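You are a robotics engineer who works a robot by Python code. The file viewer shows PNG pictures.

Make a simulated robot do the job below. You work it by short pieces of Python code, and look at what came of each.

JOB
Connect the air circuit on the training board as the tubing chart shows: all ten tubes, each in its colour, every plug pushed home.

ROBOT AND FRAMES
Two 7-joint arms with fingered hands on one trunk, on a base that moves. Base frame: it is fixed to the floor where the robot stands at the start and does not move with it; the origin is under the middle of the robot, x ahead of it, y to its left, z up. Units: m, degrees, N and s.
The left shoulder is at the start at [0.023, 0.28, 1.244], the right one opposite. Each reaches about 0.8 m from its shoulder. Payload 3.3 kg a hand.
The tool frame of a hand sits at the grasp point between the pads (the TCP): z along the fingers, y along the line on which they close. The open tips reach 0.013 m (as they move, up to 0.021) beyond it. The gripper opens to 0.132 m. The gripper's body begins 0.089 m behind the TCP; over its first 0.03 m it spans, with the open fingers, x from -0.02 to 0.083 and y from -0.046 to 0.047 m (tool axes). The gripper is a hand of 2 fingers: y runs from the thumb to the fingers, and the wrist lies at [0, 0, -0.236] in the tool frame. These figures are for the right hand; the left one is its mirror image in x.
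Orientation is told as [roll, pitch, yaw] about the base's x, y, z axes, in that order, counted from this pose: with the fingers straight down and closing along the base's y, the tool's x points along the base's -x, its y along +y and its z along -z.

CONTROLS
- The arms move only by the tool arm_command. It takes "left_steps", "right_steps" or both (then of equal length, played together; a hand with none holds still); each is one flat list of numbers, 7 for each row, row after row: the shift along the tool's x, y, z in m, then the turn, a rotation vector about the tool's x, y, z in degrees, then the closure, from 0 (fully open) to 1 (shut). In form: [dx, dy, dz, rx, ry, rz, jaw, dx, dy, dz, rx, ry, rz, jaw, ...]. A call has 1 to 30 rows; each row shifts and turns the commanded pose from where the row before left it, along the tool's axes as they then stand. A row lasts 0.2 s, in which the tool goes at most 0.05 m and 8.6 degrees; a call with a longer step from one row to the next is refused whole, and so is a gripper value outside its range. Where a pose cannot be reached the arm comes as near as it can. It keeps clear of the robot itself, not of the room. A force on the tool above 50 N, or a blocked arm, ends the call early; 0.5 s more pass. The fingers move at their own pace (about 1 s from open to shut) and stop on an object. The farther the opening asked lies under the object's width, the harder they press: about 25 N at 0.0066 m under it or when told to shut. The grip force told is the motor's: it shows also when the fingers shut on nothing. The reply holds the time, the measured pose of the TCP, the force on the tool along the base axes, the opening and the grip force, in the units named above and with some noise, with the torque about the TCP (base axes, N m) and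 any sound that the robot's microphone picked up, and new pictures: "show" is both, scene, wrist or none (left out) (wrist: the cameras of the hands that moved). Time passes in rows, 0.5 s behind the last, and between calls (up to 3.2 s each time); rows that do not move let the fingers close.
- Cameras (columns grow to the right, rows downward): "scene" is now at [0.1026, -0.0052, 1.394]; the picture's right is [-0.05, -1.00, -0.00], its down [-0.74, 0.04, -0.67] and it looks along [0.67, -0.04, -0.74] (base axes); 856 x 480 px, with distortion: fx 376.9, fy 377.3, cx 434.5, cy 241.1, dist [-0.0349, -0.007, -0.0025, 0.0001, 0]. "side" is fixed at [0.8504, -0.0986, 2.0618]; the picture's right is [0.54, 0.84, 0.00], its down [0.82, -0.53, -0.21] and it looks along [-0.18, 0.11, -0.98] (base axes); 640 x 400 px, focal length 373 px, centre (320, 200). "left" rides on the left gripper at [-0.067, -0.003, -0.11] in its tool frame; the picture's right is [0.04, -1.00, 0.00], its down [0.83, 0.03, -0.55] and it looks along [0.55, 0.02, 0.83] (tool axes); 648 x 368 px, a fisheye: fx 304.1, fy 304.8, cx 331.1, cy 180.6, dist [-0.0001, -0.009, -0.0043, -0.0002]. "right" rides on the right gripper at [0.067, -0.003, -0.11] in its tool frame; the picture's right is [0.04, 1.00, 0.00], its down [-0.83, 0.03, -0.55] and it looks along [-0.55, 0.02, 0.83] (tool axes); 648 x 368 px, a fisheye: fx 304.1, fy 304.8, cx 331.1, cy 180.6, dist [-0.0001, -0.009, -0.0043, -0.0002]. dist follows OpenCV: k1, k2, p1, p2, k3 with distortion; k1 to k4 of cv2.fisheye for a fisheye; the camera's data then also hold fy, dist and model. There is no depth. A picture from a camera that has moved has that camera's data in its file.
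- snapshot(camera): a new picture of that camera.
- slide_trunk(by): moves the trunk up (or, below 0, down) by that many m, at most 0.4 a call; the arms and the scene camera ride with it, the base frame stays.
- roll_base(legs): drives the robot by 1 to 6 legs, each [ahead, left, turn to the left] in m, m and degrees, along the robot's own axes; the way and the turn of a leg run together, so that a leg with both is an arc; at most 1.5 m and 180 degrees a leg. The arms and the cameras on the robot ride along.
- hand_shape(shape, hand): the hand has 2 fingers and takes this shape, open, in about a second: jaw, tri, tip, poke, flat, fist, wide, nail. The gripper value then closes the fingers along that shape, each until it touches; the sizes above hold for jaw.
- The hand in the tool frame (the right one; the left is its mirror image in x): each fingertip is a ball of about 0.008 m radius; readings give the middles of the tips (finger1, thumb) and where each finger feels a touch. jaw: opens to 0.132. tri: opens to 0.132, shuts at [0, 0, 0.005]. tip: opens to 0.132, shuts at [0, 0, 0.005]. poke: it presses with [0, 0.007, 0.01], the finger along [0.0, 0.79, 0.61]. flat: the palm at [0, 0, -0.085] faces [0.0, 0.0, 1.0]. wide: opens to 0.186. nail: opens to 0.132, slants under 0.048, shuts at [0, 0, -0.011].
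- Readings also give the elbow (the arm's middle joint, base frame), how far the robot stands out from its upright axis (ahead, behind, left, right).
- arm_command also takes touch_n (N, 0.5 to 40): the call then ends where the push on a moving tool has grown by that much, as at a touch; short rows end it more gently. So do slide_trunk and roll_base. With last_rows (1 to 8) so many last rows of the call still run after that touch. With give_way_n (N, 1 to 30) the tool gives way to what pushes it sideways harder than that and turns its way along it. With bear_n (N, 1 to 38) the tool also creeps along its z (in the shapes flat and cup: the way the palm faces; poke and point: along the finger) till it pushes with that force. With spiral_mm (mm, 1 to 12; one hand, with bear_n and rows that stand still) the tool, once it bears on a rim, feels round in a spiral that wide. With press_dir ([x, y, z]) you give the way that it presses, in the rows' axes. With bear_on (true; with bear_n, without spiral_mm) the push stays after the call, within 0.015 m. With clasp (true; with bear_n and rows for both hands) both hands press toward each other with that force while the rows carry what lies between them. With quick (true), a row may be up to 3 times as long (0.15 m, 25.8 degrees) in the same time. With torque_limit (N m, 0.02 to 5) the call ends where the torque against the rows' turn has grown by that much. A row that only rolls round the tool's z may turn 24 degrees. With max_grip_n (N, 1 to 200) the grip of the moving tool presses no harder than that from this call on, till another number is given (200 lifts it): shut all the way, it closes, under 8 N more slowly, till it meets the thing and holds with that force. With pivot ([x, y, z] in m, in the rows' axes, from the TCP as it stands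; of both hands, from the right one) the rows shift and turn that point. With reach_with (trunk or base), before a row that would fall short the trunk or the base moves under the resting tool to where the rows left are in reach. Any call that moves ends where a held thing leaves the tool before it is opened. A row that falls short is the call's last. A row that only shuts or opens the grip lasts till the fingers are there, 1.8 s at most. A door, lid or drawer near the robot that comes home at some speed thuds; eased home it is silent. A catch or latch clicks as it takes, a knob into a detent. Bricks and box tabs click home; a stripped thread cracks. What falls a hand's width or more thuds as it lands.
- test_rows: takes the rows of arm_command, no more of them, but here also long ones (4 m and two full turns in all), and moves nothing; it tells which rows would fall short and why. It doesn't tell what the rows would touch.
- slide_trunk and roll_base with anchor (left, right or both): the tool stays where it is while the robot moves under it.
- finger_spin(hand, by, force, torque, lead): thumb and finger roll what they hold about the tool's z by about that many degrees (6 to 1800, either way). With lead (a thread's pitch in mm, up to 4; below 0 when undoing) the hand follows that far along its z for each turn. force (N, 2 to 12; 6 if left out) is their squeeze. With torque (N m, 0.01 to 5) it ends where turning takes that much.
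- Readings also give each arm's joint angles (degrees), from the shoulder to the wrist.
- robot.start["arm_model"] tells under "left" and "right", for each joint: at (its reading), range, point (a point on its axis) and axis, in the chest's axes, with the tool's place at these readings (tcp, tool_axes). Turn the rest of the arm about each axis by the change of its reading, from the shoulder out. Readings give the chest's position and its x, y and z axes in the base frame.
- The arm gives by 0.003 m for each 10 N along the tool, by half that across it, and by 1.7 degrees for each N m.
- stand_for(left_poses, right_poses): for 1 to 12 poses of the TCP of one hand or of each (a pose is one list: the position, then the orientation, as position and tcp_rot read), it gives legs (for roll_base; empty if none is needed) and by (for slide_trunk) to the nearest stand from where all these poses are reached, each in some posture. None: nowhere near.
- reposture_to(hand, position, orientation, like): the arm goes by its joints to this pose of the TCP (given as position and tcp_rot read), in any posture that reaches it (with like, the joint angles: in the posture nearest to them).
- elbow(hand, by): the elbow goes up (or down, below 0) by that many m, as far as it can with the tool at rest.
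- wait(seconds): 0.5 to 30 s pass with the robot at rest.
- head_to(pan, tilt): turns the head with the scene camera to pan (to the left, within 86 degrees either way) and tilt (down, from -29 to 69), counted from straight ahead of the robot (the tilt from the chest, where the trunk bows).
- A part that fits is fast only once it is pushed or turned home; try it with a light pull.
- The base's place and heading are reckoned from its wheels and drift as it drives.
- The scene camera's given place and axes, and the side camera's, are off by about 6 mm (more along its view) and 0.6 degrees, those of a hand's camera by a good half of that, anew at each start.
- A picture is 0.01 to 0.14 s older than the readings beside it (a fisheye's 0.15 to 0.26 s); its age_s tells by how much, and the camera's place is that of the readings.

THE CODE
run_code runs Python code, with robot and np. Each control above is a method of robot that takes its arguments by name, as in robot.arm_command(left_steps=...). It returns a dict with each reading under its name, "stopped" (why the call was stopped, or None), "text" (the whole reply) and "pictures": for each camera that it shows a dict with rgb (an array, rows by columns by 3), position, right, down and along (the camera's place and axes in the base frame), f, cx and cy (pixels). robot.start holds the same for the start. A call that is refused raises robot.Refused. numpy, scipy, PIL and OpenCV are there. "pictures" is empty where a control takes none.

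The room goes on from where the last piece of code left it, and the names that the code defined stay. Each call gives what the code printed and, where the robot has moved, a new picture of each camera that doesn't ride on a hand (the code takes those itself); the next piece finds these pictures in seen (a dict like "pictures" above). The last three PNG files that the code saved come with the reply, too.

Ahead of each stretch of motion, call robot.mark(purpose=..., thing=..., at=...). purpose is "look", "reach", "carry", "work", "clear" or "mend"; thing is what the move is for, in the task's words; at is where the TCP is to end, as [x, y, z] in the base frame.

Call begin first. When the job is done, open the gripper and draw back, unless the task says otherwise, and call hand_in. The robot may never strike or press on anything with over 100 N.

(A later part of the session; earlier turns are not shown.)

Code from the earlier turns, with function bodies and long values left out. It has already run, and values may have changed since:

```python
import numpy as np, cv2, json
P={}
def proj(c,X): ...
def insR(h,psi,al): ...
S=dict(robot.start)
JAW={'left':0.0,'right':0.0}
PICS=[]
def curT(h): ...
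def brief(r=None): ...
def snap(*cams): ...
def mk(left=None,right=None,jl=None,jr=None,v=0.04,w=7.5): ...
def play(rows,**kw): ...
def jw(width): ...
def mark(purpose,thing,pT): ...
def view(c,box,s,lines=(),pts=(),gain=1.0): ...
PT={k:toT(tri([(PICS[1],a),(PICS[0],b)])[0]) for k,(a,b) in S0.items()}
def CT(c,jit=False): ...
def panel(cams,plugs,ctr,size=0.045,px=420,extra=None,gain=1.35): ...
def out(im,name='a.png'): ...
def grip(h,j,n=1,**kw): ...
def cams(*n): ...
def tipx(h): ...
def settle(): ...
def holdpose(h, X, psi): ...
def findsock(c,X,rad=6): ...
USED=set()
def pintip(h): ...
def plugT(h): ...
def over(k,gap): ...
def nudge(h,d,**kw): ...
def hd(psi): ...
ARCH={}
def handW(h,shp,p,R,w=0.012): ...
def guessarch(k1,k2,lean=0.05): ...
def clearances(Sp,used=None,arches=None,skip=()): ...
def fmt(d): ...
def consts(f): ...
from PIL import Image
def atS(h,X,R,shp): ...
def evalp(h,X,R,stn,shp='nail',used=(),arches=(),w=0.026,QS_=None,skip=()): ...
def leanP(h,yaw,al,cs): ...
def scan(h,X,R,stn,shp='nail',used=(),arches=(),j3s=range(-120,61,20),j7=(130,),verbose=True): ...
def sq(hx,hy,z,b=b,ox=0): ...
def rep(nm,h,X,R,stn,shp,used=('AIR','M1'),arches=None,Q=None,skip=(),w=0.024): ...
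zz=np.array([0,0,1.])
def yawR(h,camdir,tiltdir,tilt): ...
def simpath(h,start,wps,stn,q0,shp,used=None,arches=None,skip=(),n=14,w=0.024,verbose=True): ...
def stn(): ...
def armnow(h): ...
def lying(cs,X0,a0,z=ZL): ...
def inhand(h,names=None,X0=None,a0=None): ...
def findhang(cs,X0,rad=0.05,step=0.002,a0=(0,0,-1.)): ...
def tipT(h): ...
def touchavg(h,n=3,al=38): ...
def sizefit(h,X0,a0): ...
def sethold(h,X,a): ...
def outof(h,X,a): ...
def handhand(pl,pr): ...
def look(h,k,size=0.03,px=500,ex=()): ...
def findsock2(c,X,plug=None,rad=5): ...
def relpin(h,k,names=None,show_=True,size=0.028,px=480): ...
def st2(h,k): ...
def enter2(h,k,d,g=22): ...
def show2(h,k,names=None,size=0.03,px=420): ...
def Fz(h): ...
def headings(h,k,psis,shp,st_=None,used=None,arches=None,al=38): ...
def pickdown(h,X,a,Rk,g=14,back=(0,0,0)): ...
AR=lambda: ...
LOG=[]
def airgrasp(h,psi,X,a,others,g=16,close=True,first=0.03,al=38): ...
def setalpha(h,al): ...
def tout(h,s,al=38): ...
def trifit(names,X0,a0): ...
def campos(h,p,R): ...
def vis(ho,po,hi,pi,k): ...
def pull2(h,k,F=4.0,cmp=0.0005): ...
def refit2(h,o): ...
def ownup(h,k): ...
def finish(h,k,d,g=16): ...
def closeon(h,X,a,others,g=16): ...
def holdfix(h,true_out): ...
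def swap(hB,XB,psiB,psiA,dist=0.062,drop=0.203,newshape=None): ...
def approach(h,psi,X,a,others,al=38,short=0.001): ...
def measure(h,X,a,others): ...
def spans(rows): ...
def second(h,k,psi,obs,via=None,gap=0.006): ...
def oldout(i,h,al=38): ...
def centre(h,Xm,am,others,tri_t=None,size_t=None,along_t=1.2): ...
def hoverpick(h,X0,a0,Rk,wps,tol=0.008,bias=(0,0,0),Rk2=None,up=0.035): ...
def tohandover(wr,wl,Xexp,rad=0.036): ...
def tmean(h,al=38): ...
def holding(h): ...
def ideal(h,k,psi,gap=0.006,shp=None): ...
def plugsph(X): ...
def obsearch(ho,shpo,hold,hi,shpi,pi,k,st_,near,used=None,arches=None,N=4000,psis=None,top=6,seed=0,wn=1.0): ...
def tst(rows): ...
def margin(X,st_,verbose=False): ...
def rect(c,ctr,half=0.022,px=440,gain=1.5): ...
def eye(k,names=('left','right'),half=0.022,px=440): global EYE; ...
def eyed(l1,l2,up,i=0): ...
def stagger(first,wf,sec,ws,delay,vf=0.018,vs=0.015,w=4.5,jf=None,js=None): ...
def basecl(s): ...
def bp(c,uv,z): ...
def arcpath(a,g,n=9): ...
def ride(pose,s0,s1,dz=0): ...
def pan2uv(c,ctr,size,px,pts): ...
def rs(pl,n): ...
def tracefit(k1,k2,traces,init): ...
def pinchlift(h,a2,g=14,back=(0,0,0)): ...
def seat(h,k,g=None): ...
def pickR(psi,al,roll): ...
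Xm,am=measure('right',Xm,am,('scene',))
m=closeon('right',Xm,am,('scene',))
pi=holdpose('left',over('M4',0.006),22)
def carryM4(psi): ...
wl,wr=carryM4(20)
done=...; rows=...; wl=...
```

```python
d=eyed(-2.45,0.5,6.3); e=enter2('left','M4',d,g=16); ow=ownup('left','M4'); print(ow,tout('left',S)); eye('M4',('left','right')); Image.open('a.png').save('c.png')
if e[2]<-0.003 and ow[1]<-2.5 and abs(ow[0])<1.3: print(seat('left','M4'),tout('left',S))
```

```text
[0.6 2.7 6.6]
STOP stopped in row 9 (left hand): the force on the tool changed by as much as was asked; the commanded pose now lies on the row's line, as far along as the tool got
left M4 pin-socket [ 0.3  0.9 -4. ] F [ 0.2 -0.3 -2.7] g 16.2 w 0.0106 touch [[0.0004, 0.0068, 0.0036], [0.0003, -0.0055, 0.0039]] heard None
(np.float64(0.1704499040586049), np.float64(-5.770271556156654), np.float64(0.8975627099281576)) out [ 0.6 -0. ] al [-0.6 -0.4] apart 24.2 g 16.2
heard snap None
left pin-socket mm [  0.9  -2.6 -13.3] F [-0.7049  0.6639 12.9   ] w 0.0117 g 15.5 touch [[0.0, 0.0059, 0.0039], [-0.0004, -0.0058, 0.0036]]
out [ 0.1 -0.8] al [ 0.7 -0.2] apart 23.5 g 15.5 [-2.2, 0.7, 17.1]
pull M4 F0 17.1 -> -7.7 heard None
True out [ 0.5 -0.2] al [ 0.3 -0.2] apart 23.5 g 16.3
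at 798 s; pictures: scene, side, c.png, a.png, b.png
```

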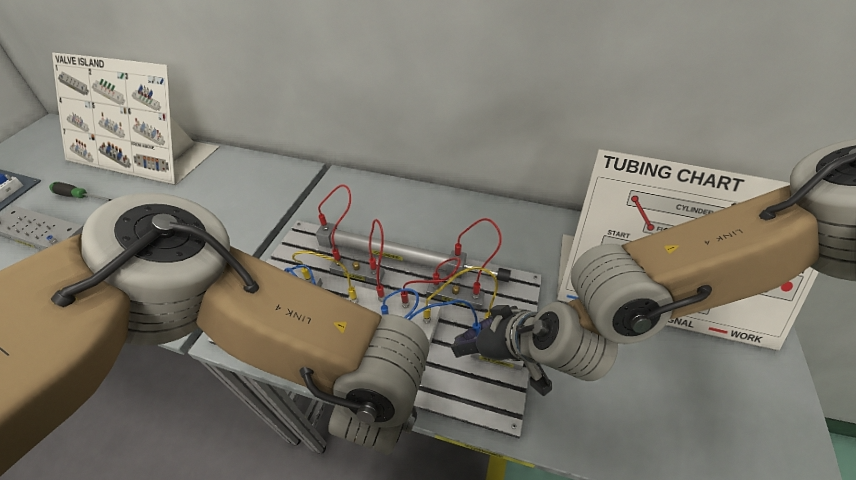

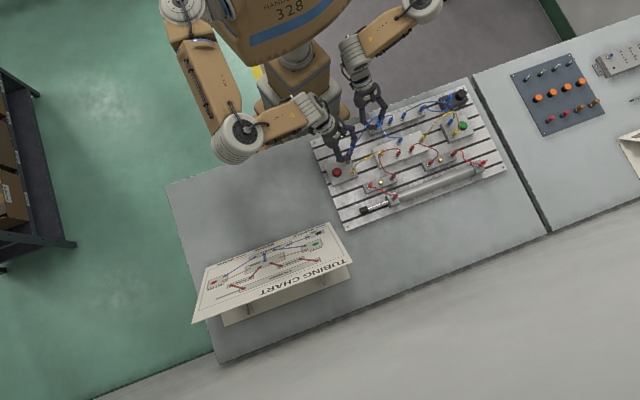

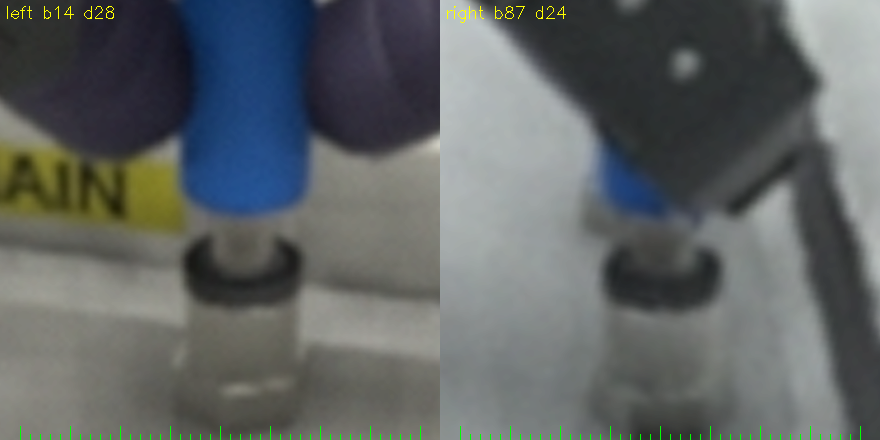

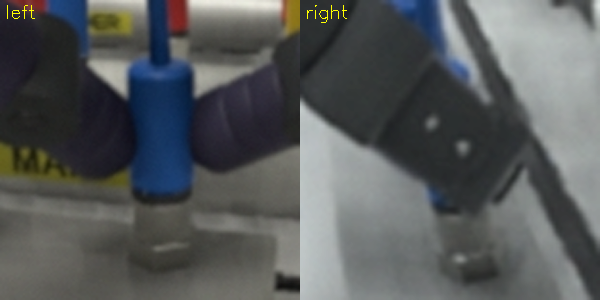

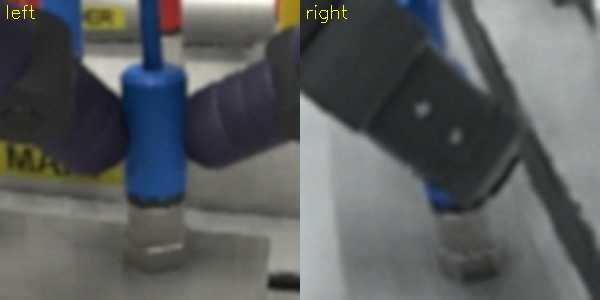

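```python
headings('right','REb',[35,42,50],'nail')
pi=holdpose('right',over('REb',0.007),44)
o2=obsearch('left','jaw',False,'right','nail',pi,'REb',stn(),np.array([0.42,0.42,0.96]),arches=AR()+[guessarch('M4','REb',0.0)],top=8,N=20000,psis=(-40,20))
for X,psi,al in (((0.418,0.425,0.958),6,36),((0.415,0.41,0.955),0,36),((0.42,0.42,0.965),0,32)):
    R=insR('left',psi,al); po=(atS('left',X,R,'jaw'),R); JAW['left']=0.8; vis('left',po,'right',pi,'REb'); JAW['left']=1.0
    print(X,fmt(clearances(handW('left','jaw',*po,0.022),list(USED),AR()+[guessarch('M4','REb',0.0)])),'hh %.3f'%handhand(po,pi))
```

```text
right REb 35 e0.000 [ 43  28 -82 104 -24 -64   3] | H board 13 plugs 19 tubes 25 | A tubes 131 chart 280
right REb 42 e0.000 [ 40  31 -78 104 -23 -58  -6] | H board 14 plugs 18 tubes 23 | A tubes 129 chart 274
right REb 50 e0.000 [ 39  33 -75 104 -27 -51 -13] | H board 14 plugs 15 tubes 20 | A tubes 126 chart 265
X [0.429 0.426 0.955] psi 15 al 39 dist 0.26 bear -23 dep 22 hh 63 cl 20 vis 18 8 10 [  86  -20 -126  106  -84  -45  133]
X [0.428 0.412 0.961] psi 11 al 42 dist 0.26 bear -21 dep 21 hh 57 cl 21 vis 17 9 10 [ 36  11 -79 113 -34 -97  17]
X [0.429 0.39  0.98 ] psi 12 al 47 dist 0.26 bear -16 dep 23 hh 49 cl 29 vis 23 9 10 [  41    7  -87  112  -33 -102   24]
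X [0.409 0.39  0.963] psi 17 al 45 dist 0.27 bear -12 dep 20 hh 59 cl 47 vis 15 11 11 [  38    5  -89  110  -30 -105   26]
X [0.421 0.399 0.962] psi 15 al 27 dist 0.26 bear -18 dep 29 hh 50 cl 32 vis 8 5 9 [  90  -17 -117  103  -77  -31  119]
X [0.421 0.394 0.958] psi 12 al 36 dist 0.26 bear -17 dep 24 hh 50 cl 33 vis 7 8 10 [  87  -22 -122  105  -82  -41  128]
X [0.421 0.381 0.964] psi 12 al 44 dist 0.26 bear -13 dep 21 hh 47 cl 40 vis 11 11 10 [  38    5  -86  110  -32 -101   22]
X [0.418 0.376 0.978] psi 12 al 45 dist 0.27 bear -12 dep 24 hh 47 cl 44 vis 15 10 10 [  38    5  -86  112  -30 -104   19]
75 candidates
vis [15. 12.  9.] dist 0.28 bearing -26 off-axis 29 vert -5
(0.418, 0.425, 0.958) wall 557 chart 360 board 67 plugs 34 tubes 29 hh 0.078
vis [ 5.  2. -1.] dist 0.28 bearing -25 off-axis 23 vert -3
(0.415, 0.41, 0.955) wall 561 chart 354 board 65 plugs 34 tubes 30 hh 0.072
vis [8. 5. 3.] dist 0.29 bearing -28 off-axis 25 vert -3
(0.42, 0.42, 0.965) wall 556 chart 359 board 74 plugs 37 tubes 27 hh 0.076
at 798 s; pictures: none, as the robot has not moved
```

```python
pl,Rl=curT('left'); Ro=insR('left',9,38)
wl=[(pl-0.016*hd(16)+0.009*zz,Rl),(atS('left',(0.424,0.428,0.962),Ro,'jaw'),Ro)]
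of=np.array([0,-0.002,0]); wr=[holdpose('right',over('REb',0.018)+of,45),holdpose('right',over('REb',0.007)+of,44)]
rows=stagger('left',wl,'right',wr,1,vf=0.014,vs=0.01,jf=jw(0.022)); t_=tst(rows); print(t_); spans(rows)
t2=tst(stagger('left',wl,'right',wr+[holdpose('right',over('REb',-0.02)+of,44)],1,vf=0.014,vs=0.01,jf=jw(0.022))); print(t2)
if 'every row' in t_ and 'every row' in t2:
    mark('clear','blue plug',wl[-1][0]); r=grip('left',jw(0.022),n=1); print(r.get('heard'))
    rows=stagger('left',wl,'right',wr,1,vf=0.014,vs=0.01)
    mark('carry','blue tube',wr[-1][0]); play(rows); settle(); snap('left','right','scene'); print(tout('right',S))
    print('own',ownup('right','REb'),'model',(pintip('right')-PT['REb'])*1e3); eye('REb',('right','left'))
```

```text
every row is in reach
span [138, 142, 150, 158, 165, 168, 170] min hh 0.050
every row is in reach
None
out [-0.2  1.8] al [1.3 4.1] apart 24.1 g 15.7
own (np.float64(-0.2895979482240641), np.float64(5.045325866621815), np.float64(0.8661259736281328)) model [-0.6448 -1.7841  5.1209]
at 802 s; pictures: scene, side, a.png
```

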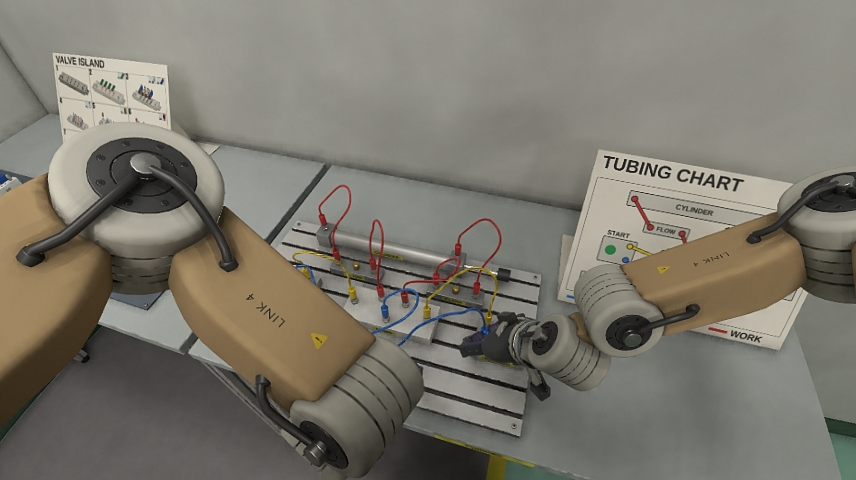

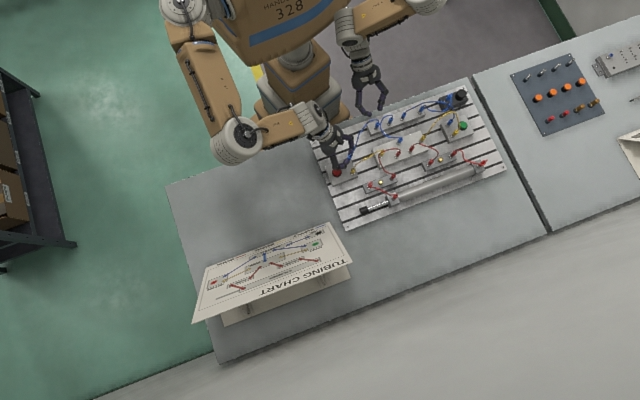

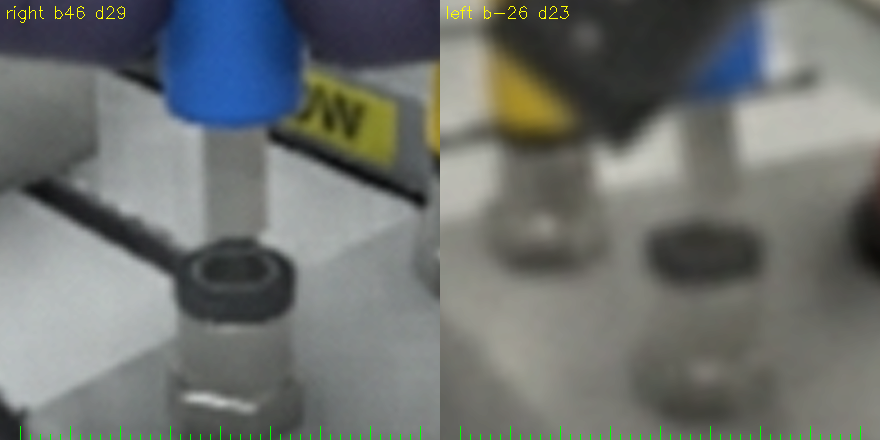

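```python
d=eyed(0.0,0.1,4.6); e=enter2('right','REb',d,g=17); ow=ownup('right','REb'); print(ow,tout('right',S)); eye('REb',('right','left')); Image.open('a.png').save('c.png')
if e[2]<-0.003 and ow[1]<-2.8 and abs(ow[0])<1.3: print(seat('right','REb'),tout('right',S))
```

```text
[-0.1 -0.1  5.3]
STOP stopped in row 9 (right hand): the force on the tool changed by as much as was asked; the commanded pose now lies on the row's line, as far along as the tool got
right REb pin-socket [ 0.7 -0.3 -2.7] F [-1.3  1.1  0.1] g 16.9 w 0.0073 touch [[0.0026, 0.0065, -0.0064], [0.001, -0.0063, -0.0089]] heard None
(np.float64(-0.14048400300064737), np.float64(-3.2682206018119286), np.float64(0.8516350854433141)) out [0.5 1.2] al [4.6 2.9] apart 24.1 g 16.9
at 805 s; pictures: scene, side, a.png, c.png
```

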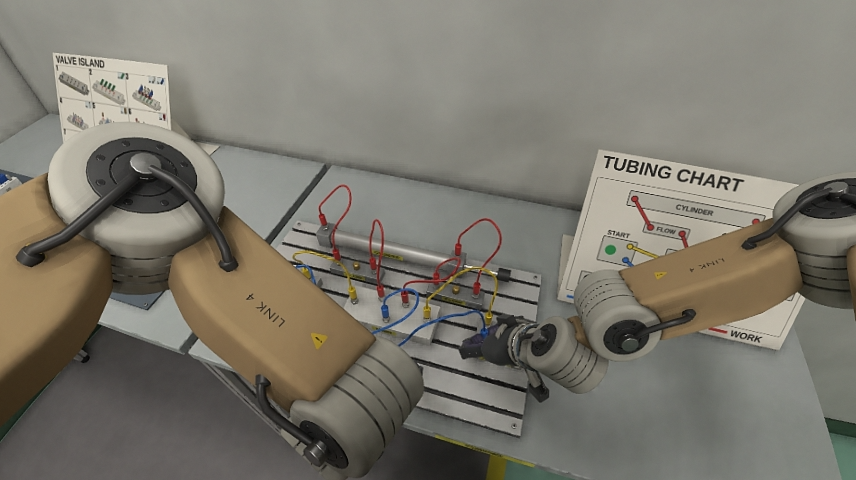

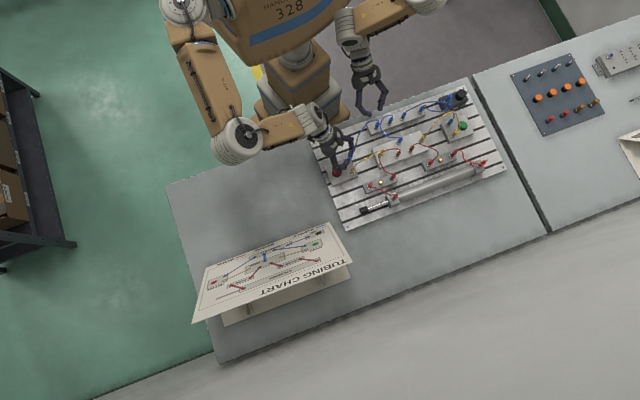

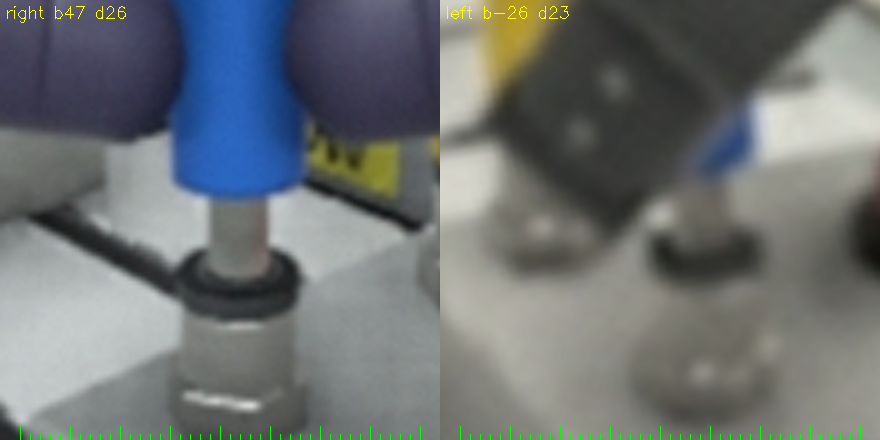

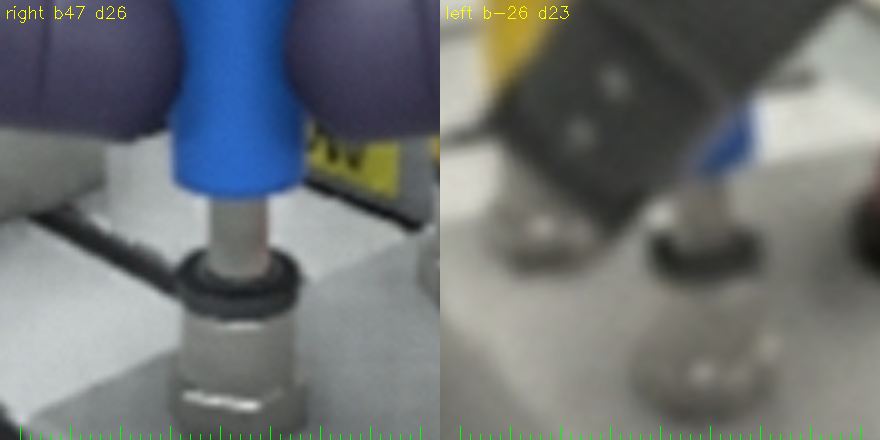

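```python
ok=seat('right','REb'); print(ok,tout('right',S))
if not ok and 'heard' not in S['text'] and -2.0<=Fz('right')<2.5 and S['right_grip_width']>0.004 and (pintip('right')-PT['REb'])[2]<-0.006:
    nudge('right',zz*0.002,v=0.004); print('more pull','heard' in S['text'],Fz('right')); snap('left','right')
    Image.fromarray(panel(cams('right','left'),[],PT['REb']+[0,0,0.008],size=0.03,px=300)).save('b.png')
```

```text
heard snap None
right pin-socket mm [  0.1  -1.7 -15.4] F [-1.817  -0.8045 11.32  ] w 0.0108 g 16.9 touch [[0.003, 0.0056, -0.0062], [0.0014, -0.007, -0.0083]]
out [1.  1.7] al [6.3 5. ] apart 25.2 g 16.9 [-3.4, -2.0, 14.7]
pull REb F0 14.7 -> -0.4 heard None
False out [1.2 3. ] al [3.1 2.6] apart 24.1 g 17.1
more pull False -5.3
at 810 s; pictures: scene, side, a.png, b.png
```

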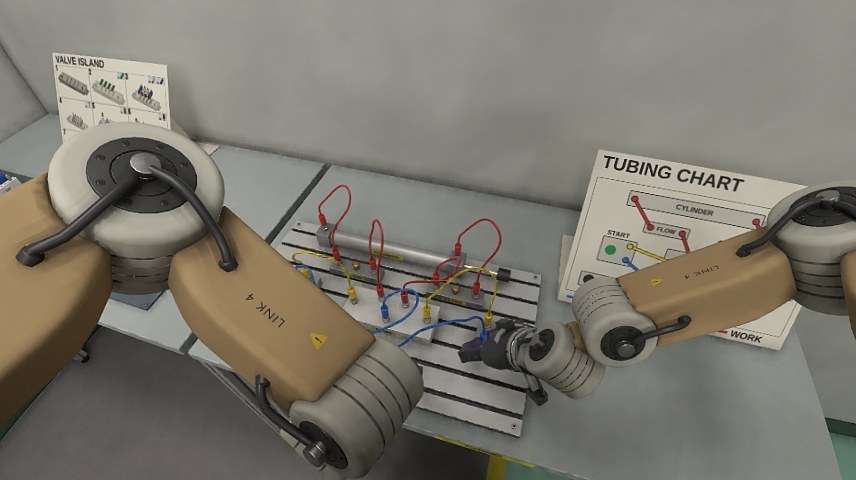

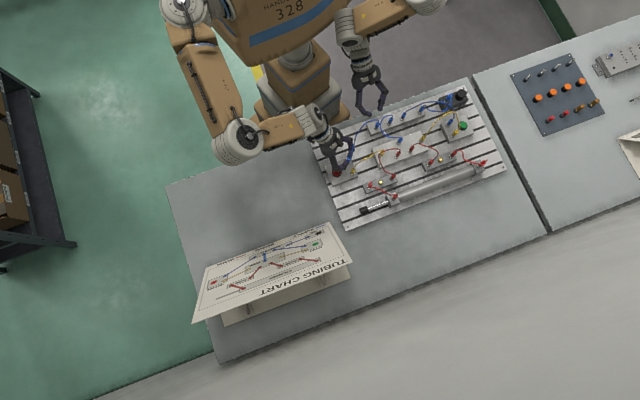

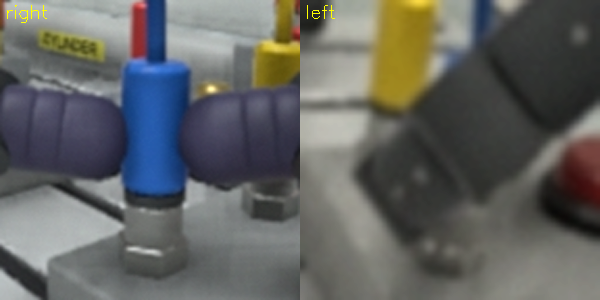

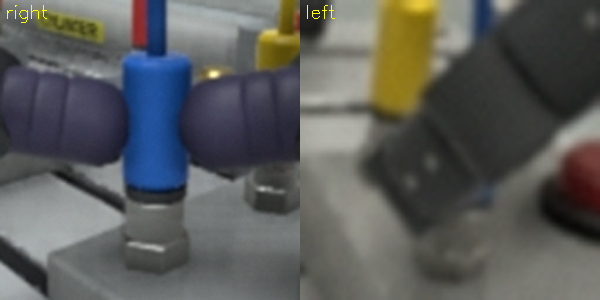

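```python
USED.add('REb'); ARCH[('M4','REb')]=guessarch('M4','REb',0.0); snap('left','right')
KEEP={'a':cams('left','right')}
pr,Rr=curT('right')
wr=[(pr-0.018*hd(44)+0.012*zz,Rr),(np.array([0.485,0.245,0.965]),insR('right',48,38)),(np.array([0.47,0.15,1.03]),insR('right',58,36))]
wl=[(np.array([0.392,0.45,1.0]),insR('left',4,36)),(np.array([0.385,0.58,1.03]),insR('left',-4,32)),(np.array([0.40,0.72,1.07]),insR('left',-14,30))]
simpath('right',curT('right'),wr,stn(),S['right_joint angles'],'nail',list(USED),AR(),skip=('REb',),n=6,w=0.022)
simpath('left',curT('left'),wl,stn(),S['left_joint angles'],'jaw',list(USED),AR(),n=8,w=0.022)
rows=mk(right=wr,left=wl,jr=jw(0.022),v=0.022,w=4); print(len(rows['left']),tst(rows))
print(sorted(USED),len(USED))
```

```text
[0.532 0.304 0.906] e0.000 [  59   30 -100  105  -26  -54   14] | H wall 422 chart 166 board 16 plugs 20 tubes 8 | A wall 440 chart 275 board 168 plugs 173 tubes 119
[0.508 0.28  0.931] e0.000 [ 47  37 -84 116 -34 -61   8] | H wall 446 chart 190 board 40 plugs 55 tubes 31 | A wall 469 chart 299 board 196 plugs 214 tubes 162
[0.488 0.253 0.958] e0.000 [ 40  43 -73 127 -44 -62  10] | H wall 463 chart 211 board 74 plugs 93 tubes 64 | A wall 488 chart 316 board 228 plugs 256 tubes 207
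[0.479 0.222 0.983] e0.000 [ 40  50 -68 135 -54 -57  16] | H wall 469 chart 226 board 107 plugs 129 tubes 98 | A wall 491 chart 329 board 262 plugs 293 tubes 248
[0.472 0.188 1.007] e0.000 [ 42  59 -64 142 -58 -48  19] | H wall 471 chart 242 board 141 plugs 167 tubes 137 | A wall 497 chart 351 board 300 plugs 331 tubes 286
[0.47 0.15 1.03] e0.006 [  82   73 -110  144  -35  -35    8] | H wall 470 chart 253 board 177 plugs 207 tubes 179 | A wall 495 chart 364 board 337 plugs 365 tubes 319
[0.423 0.427 0.967] e0.000 [  86  -14 -123  111  -83  -49  125] | H wall 548 chart 356 board 71 plugs 35 tubes 23 | A wall 581 chart 491 board 249 plugs 220 tubes 183
[0.393 0.448 0.999] e0.000 [  96  -13 -125  128  -82  -46  133] | H wall 580 chart 403 board 109 plugs 75 tubes 53 | A wall 578 chart 541 board 293 plugs 263 tubes 224
[0.388 0.485 1.012] e0.000 [  98    1 -123  134  -77  -48  118] | H wall 585 chart 435 board 124 plugs 91 tubes 61 | A wall 589 chart 569 board 308 plugs 277 tubes 237
[0.386 0.535 1.021] e0.000 [  93   25 -114  138  -72  -48   89] | H wall 588 chart 474 board 133 plugs 99 tubes 73 | A wall 642 chart 601 board 318 plugs 286 tubes 249
[0.385 0.584 1.031] e0.000 [ 85  46 -99 137 -69 -42  61] | H wall 588 chart 514 board 142 plugs 107 tubes 81 | A wall 650 chart 635 board 326 plugs 294 tubes 255
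[0.387 0.63  1.043] e0.000 [ 76  59 -84 134 -67 -32  40] | H wall 585 chart 551 board 148 plugs 117 tubes 93 | A wall 657 chart 668 board 319 plugs 300 tubes 268
[0.392 0.675 1.056] e0.000 [ 70  66 -71 127 -67 -21  23] | H wall 579 chart 588 board 139 plugs 118 tubes 93 | A wall 649 chart 702 board 319 plugs 305 tubes 275
[0.4  0.72 1.07] e0.000 [ 66  69 -63 117 -68 -12   9] | H wall 570 chart 626 board 144 plugs 131 tubes 104 | A wall 638 chart 737 board 326 plugs 317 tubes 288
17 right hand would fall short: row 17 (row 17: joint 3, 4 at its end (1 is at the shoulder); short by 0.005 m and 2.0 degrees; the last pose is in reach with the trunk move
['AIR', 'CL', 'CR', 'FLi', 'FLo', 'FRi', 'FRo', 'M1', 'M2', 'M3', 'M4', 'MAb', 'MArl', 'MArr', 'MAyl', 'MAyr', 'REb', 'REy', 'STb', 'STy'] 20
at 810 s; pictures: scene, side
```

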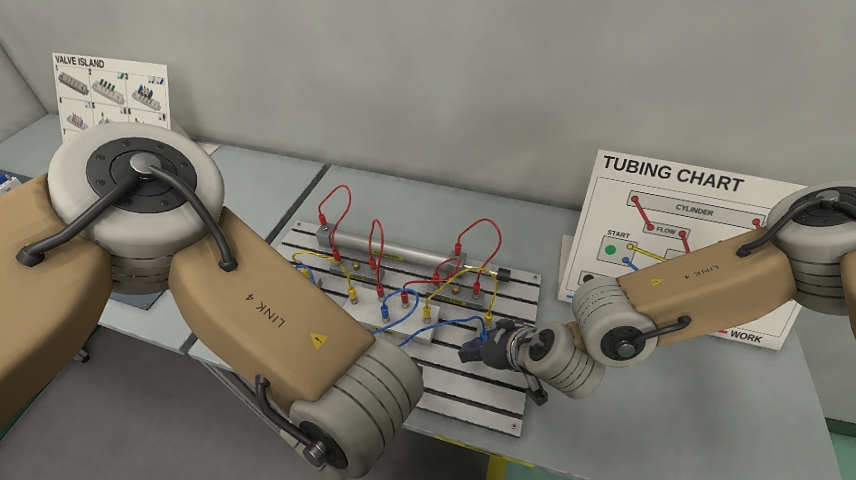

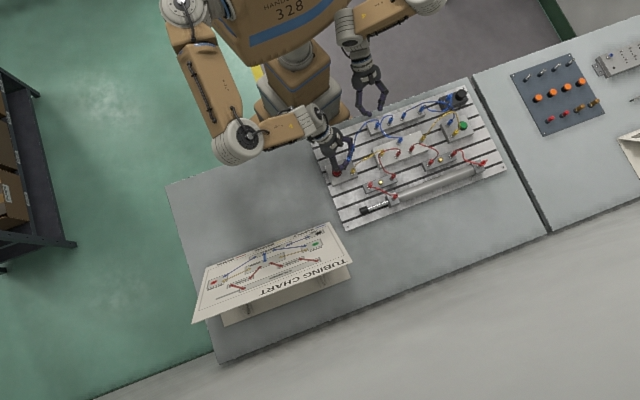

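```python
wr=[(pr-0.018*hd(44)+0.012*zz,Rr),(np.array([0.49,0.245,0.962]),insR('right',48,38)),(np.array([0.515,0.13,1.005]),insR('right',66,34))]
wl=[(np.array([0.392,0.45,1.0]),insR('left',4,36)),(np.array([0.385,0.58,1.02]),insR('left',-4,33)),(np.array([0.39,0.735,1.035]),insR('left',-14,33))]
rows=mk(right=wr,left=wl,jr=jw(0.022),v=0.022,w=4); t_=tst(rows); print(t_)
simpath('left',curT('left'),wl,stn(),S['left_joint angles'],'jaw',list(USED),AR(),n=5,w=0.05)
if 'every row' in t_:
    mark('clear','blue plug',wr[-1][0]); r=grip('right',jw(0.022),n=1); print(r.get('heard'))
    rows=mk(right=wr,left=wl,v=0.022,w=4)
    for h in rows: rows[h][9:,6]=jw(0.06)
    r=play(rows); print(r.get('heard')); brief(); snap('left','right','scene','side')
    out(np.vstack([view(CT(P[h]),(0,0,648,368),1.9,[])[::-1,::-1] for h in ('left','right')]).copy())
    Image.fromarray(view(CT(P['scene']),(190,160,560,450),3.4,[])).save('b.png')
```

```text
every row is in reach
[0.423 0.427 0.967] e0.000 [  86  -14 -123  111  -83  -49  125] | H wall 546 chart 348 board 72 plugs 39 tubes 27 | A wall 581 chart 491 board 249 plugs 220 tubes 183
[0.389 0.475 1.007] e0.000 [  97   -3 -123  133  -79  -49  122] | H wall 584 chart 418 board 119 plugs 85 tubes 57 | A wall 585 chart 561 board 304 plugs 273 tubes 233
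[0.385 0.566 1.018] e0.000 [  85   40 -105  137  -68  -48   68] | H wall 587 chart 487 board 130 plugs 96 tubes 75 | A wall 647 chart 619 board 315 plugs 285 tubes 246
[0.386 0.651 1.028] e0.000 [ 70  65 -82 131 -57 -32  25] | H wall 584 chart 555 board 119 plugs 96 tubes 78 | A wall 664 chart 681 board 301 plugs 285 tubes 259
[0.39  0.735 1.035] e0.000 [ 59  75 -66 116 -53 -12   0] | H wall 577 chart 625 board 112 plugs 105 tubes 90 | A wall 658 chart 747 board 298 plugs 293 tubes 273
None
None
t 816.2 stopped: None
left T [0.3886 0.7362 1.0363] z [ 0.52 -0.13 -0.84] F [-0.8, 0.1, 0.8] w 0.06 g 0.2 q [  99   74 -118  117  -38  -10    3]
right T [0.5156 0.1305 1.0063] z [ 0.23  0.51 -0.83] F [-0.1, 0.0, 0.4] w 0.0594 g 0.0 q [  92   73 -122  130  -29  -18   -6]
at 816 s; pictures: scene, side, a.png, b.png
```

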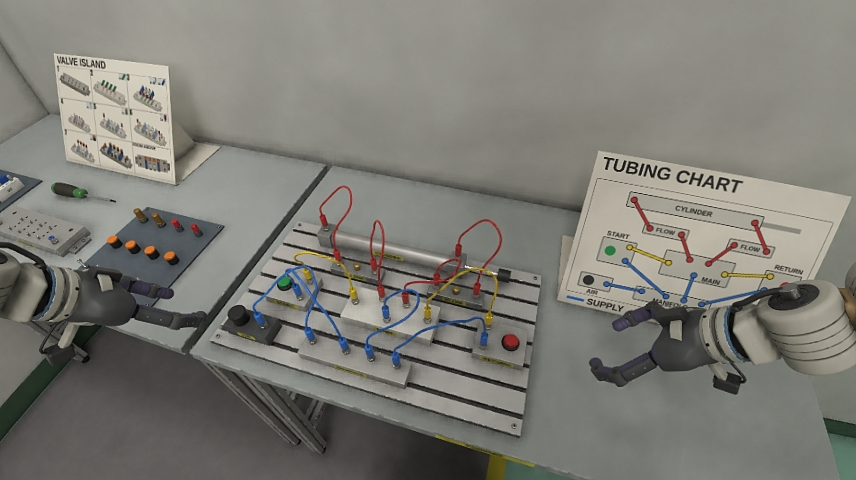

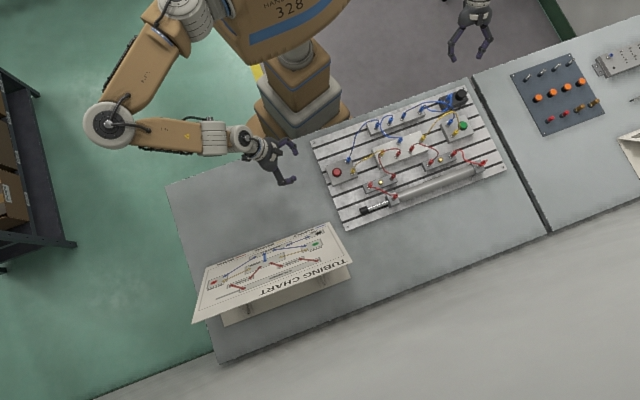

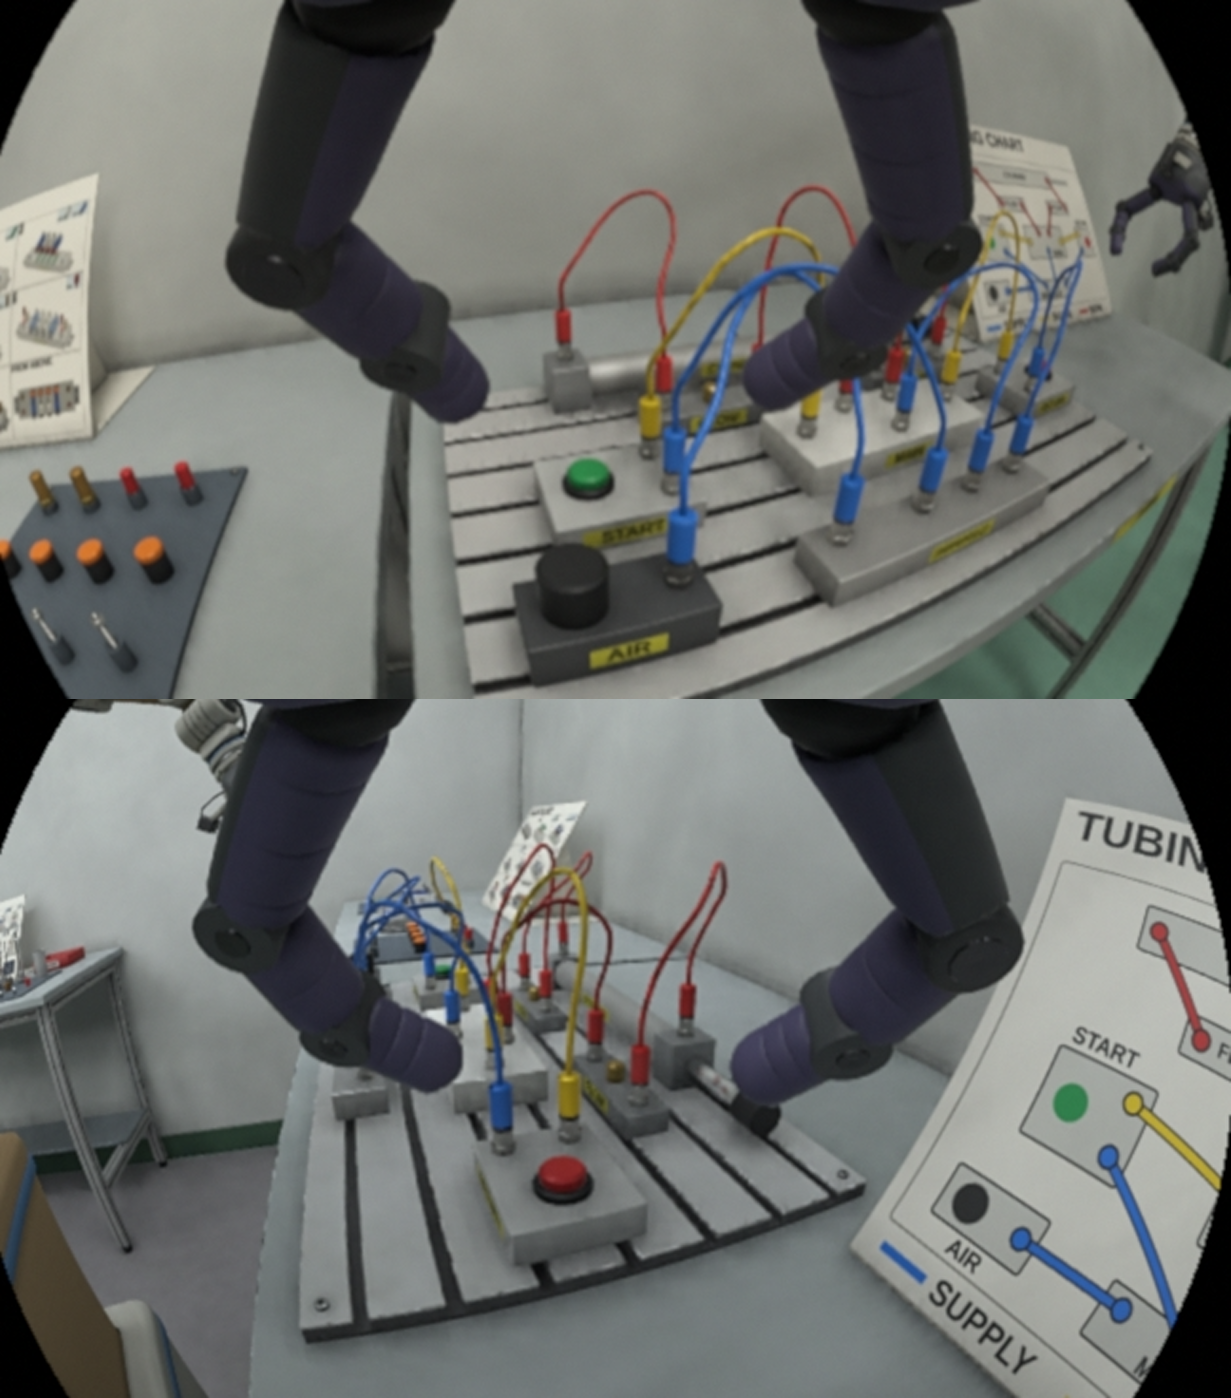

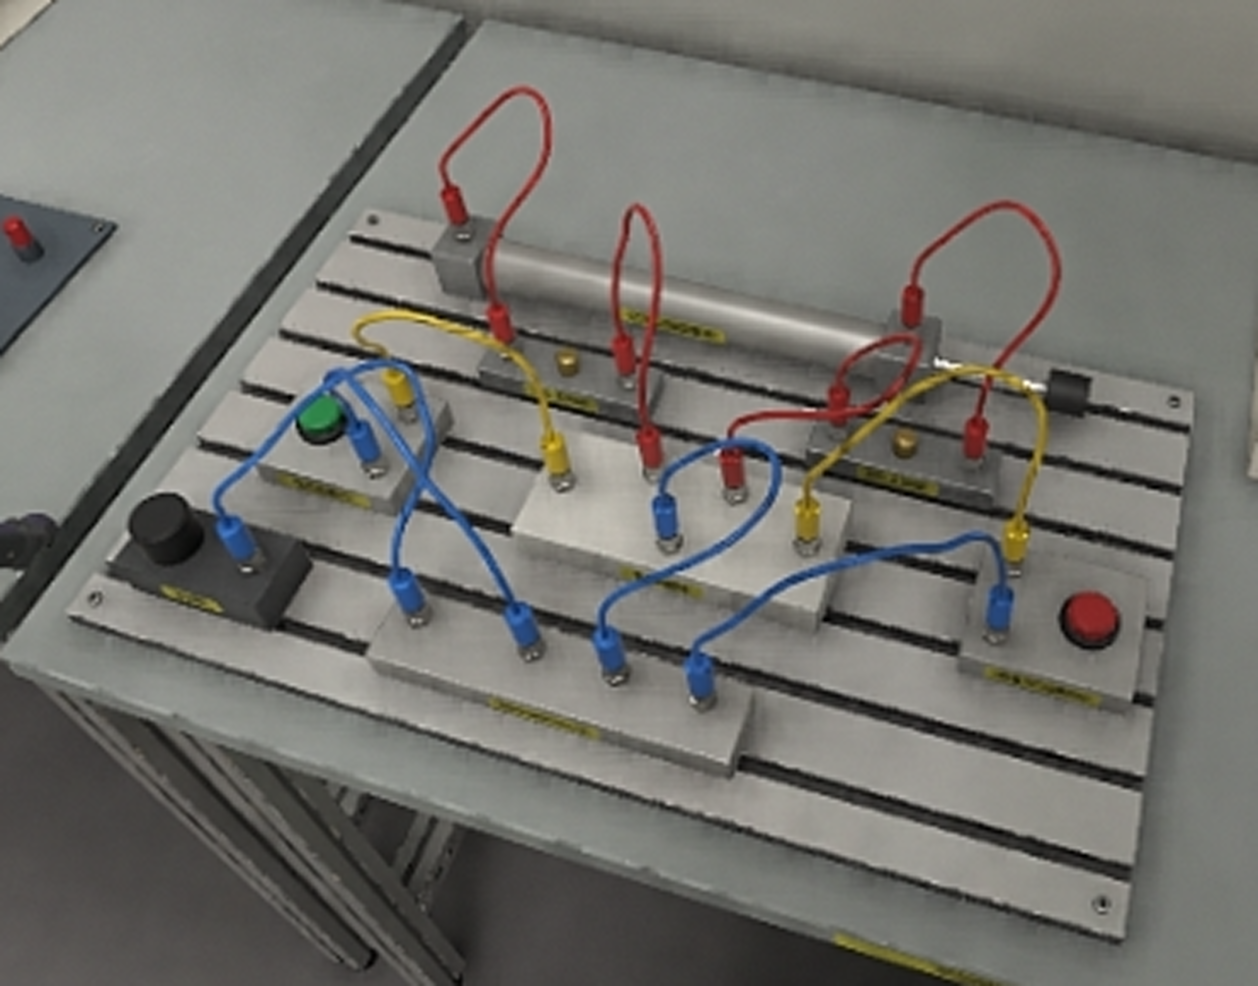

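```python
allc=cams('left','right')+KEEP['a']; names=['L','R','L0','R0']
def inview(c,X):
    uv=proj(c,X)[0]; return 12<uv[0]<636 and 8<uv[1]<360 and np.hypot(uv[0]-324,uv[1]-184)<330
tiles=[]
for k in ['AIR','M1','STb','M2','STy','MAyl','CL','FLo','FLi','MArl','CR','FRo','FRi','MArr','MAyr','REy','MAb','M3','M4','REb']:
    cand=sorted([(np.linalg.norm(c['position']-PT[k]),i) for i,c in enumerate(allc) if inview(c,PT[k])])[:3]; row=[]
    for _,i in cand:
        im=rect(allc[i],PT[k]+0.007*zz,half=0.028,px=120,gain=1.4)[0].copy(); im[:22]=0; im[-14:]=im[-15]
        cv2.putText(im,k+' '+names[i],(2,15),0,0.5,(255,255,0),1); row.append(im)
    while len(row)<3: row.append(np.zeros((120,120,3),np.uint8))
    tiles.append(np.hstack(row+[np.full((120,6,3),255,np.uint8)]))
out(np.vstack([np.hstack(tiles[i:i+4]) for i in range(0,20,4)]))
Image.fromarray(view(CT(P['side']),(300,65,520,245),5,[])).save('b.png')
old=[p for p in PICS.values() if p['cam']=='scene'] if isinstance(PICS,dict) else [p for p in PICS if p['cam']=='scene']
print(len(old))
```

```text
156
at 816 s; pictures: a.png, b.png
```

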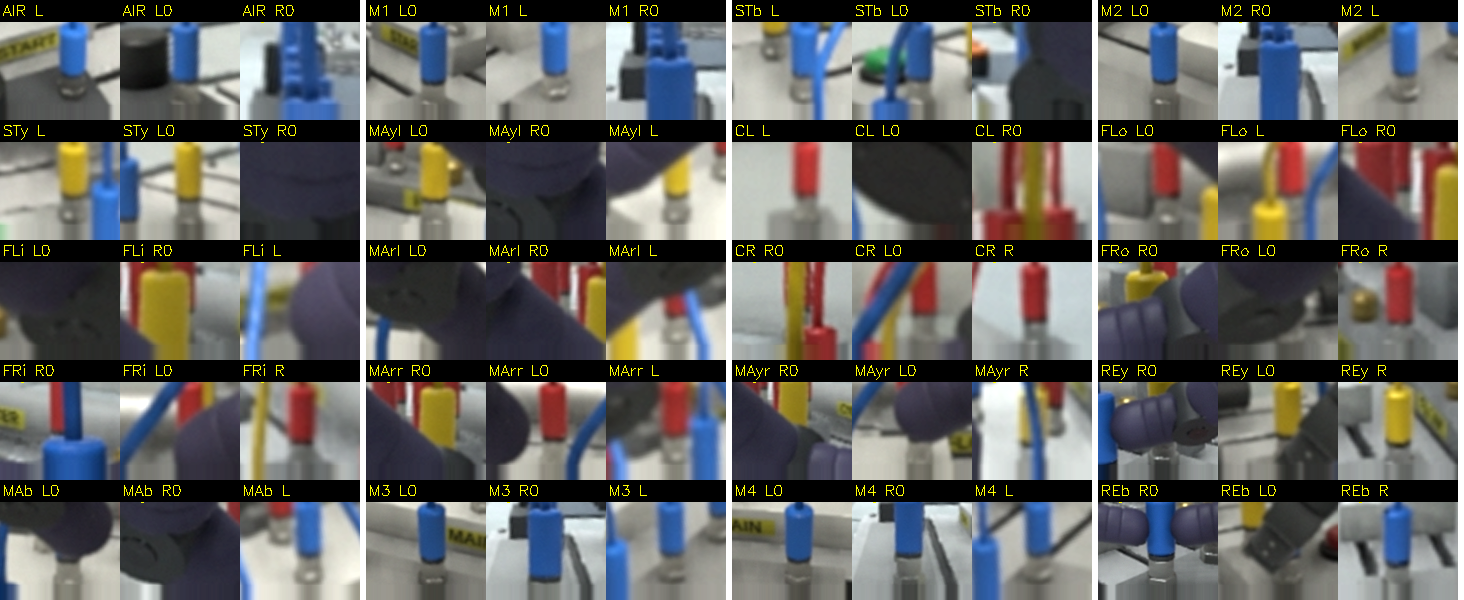

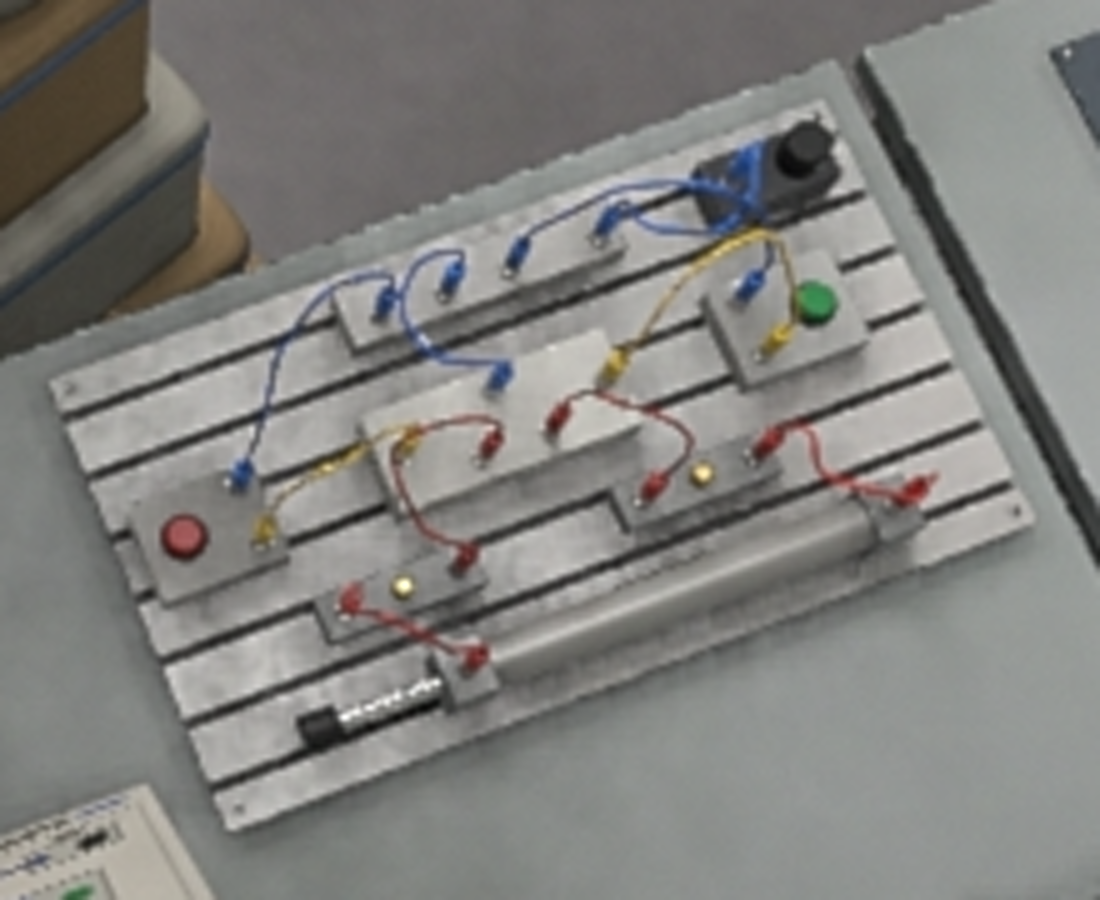

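```python
from PIL import Image
for cam in ['scene','side','right']:
    r = robot.snapshot(cam)
    p = r['pictures'][cam] if 'pictures' in r and cam in r['pictures'] else r
    im = Image.fromarray(np.asarray(p['rgb']).astype('uint8'))
    im = im.resize((im.width*2, im.height*2), Image.LANCZOS)
    im.save(f'final_{cam}.png')
    print(cam, r.get('text','')[:400])
```

```text
Traceback (most recent call last):
  File "code315", line 3, in <module>
    r = robot.snapshot(cam)
TypeError: Robot.__getattr__.<locals>.call() takes 0 positional arguments but 1 was given
at 816 s; pictures: none, as the robot has not moved
```

```python
from PIL import Image
for cam in ['scene','side','right']:
    r = robot.snapshot(camera=cam)
    p = r['pictures'][cam]
    im = Image.fromarray(np.asarray(p['rgb']).astype('uint8'))
    im = im.resize((im.width*2, im.height*2), Image.LANCZOS)
    im.save(f'final_{cam}.png')
    print(cam, r.get('text','')[:400])
```

```text
scene taken
side taken
right taken
at 816 s; pictures: final_scene.png, final_side.png, final_right.png
```

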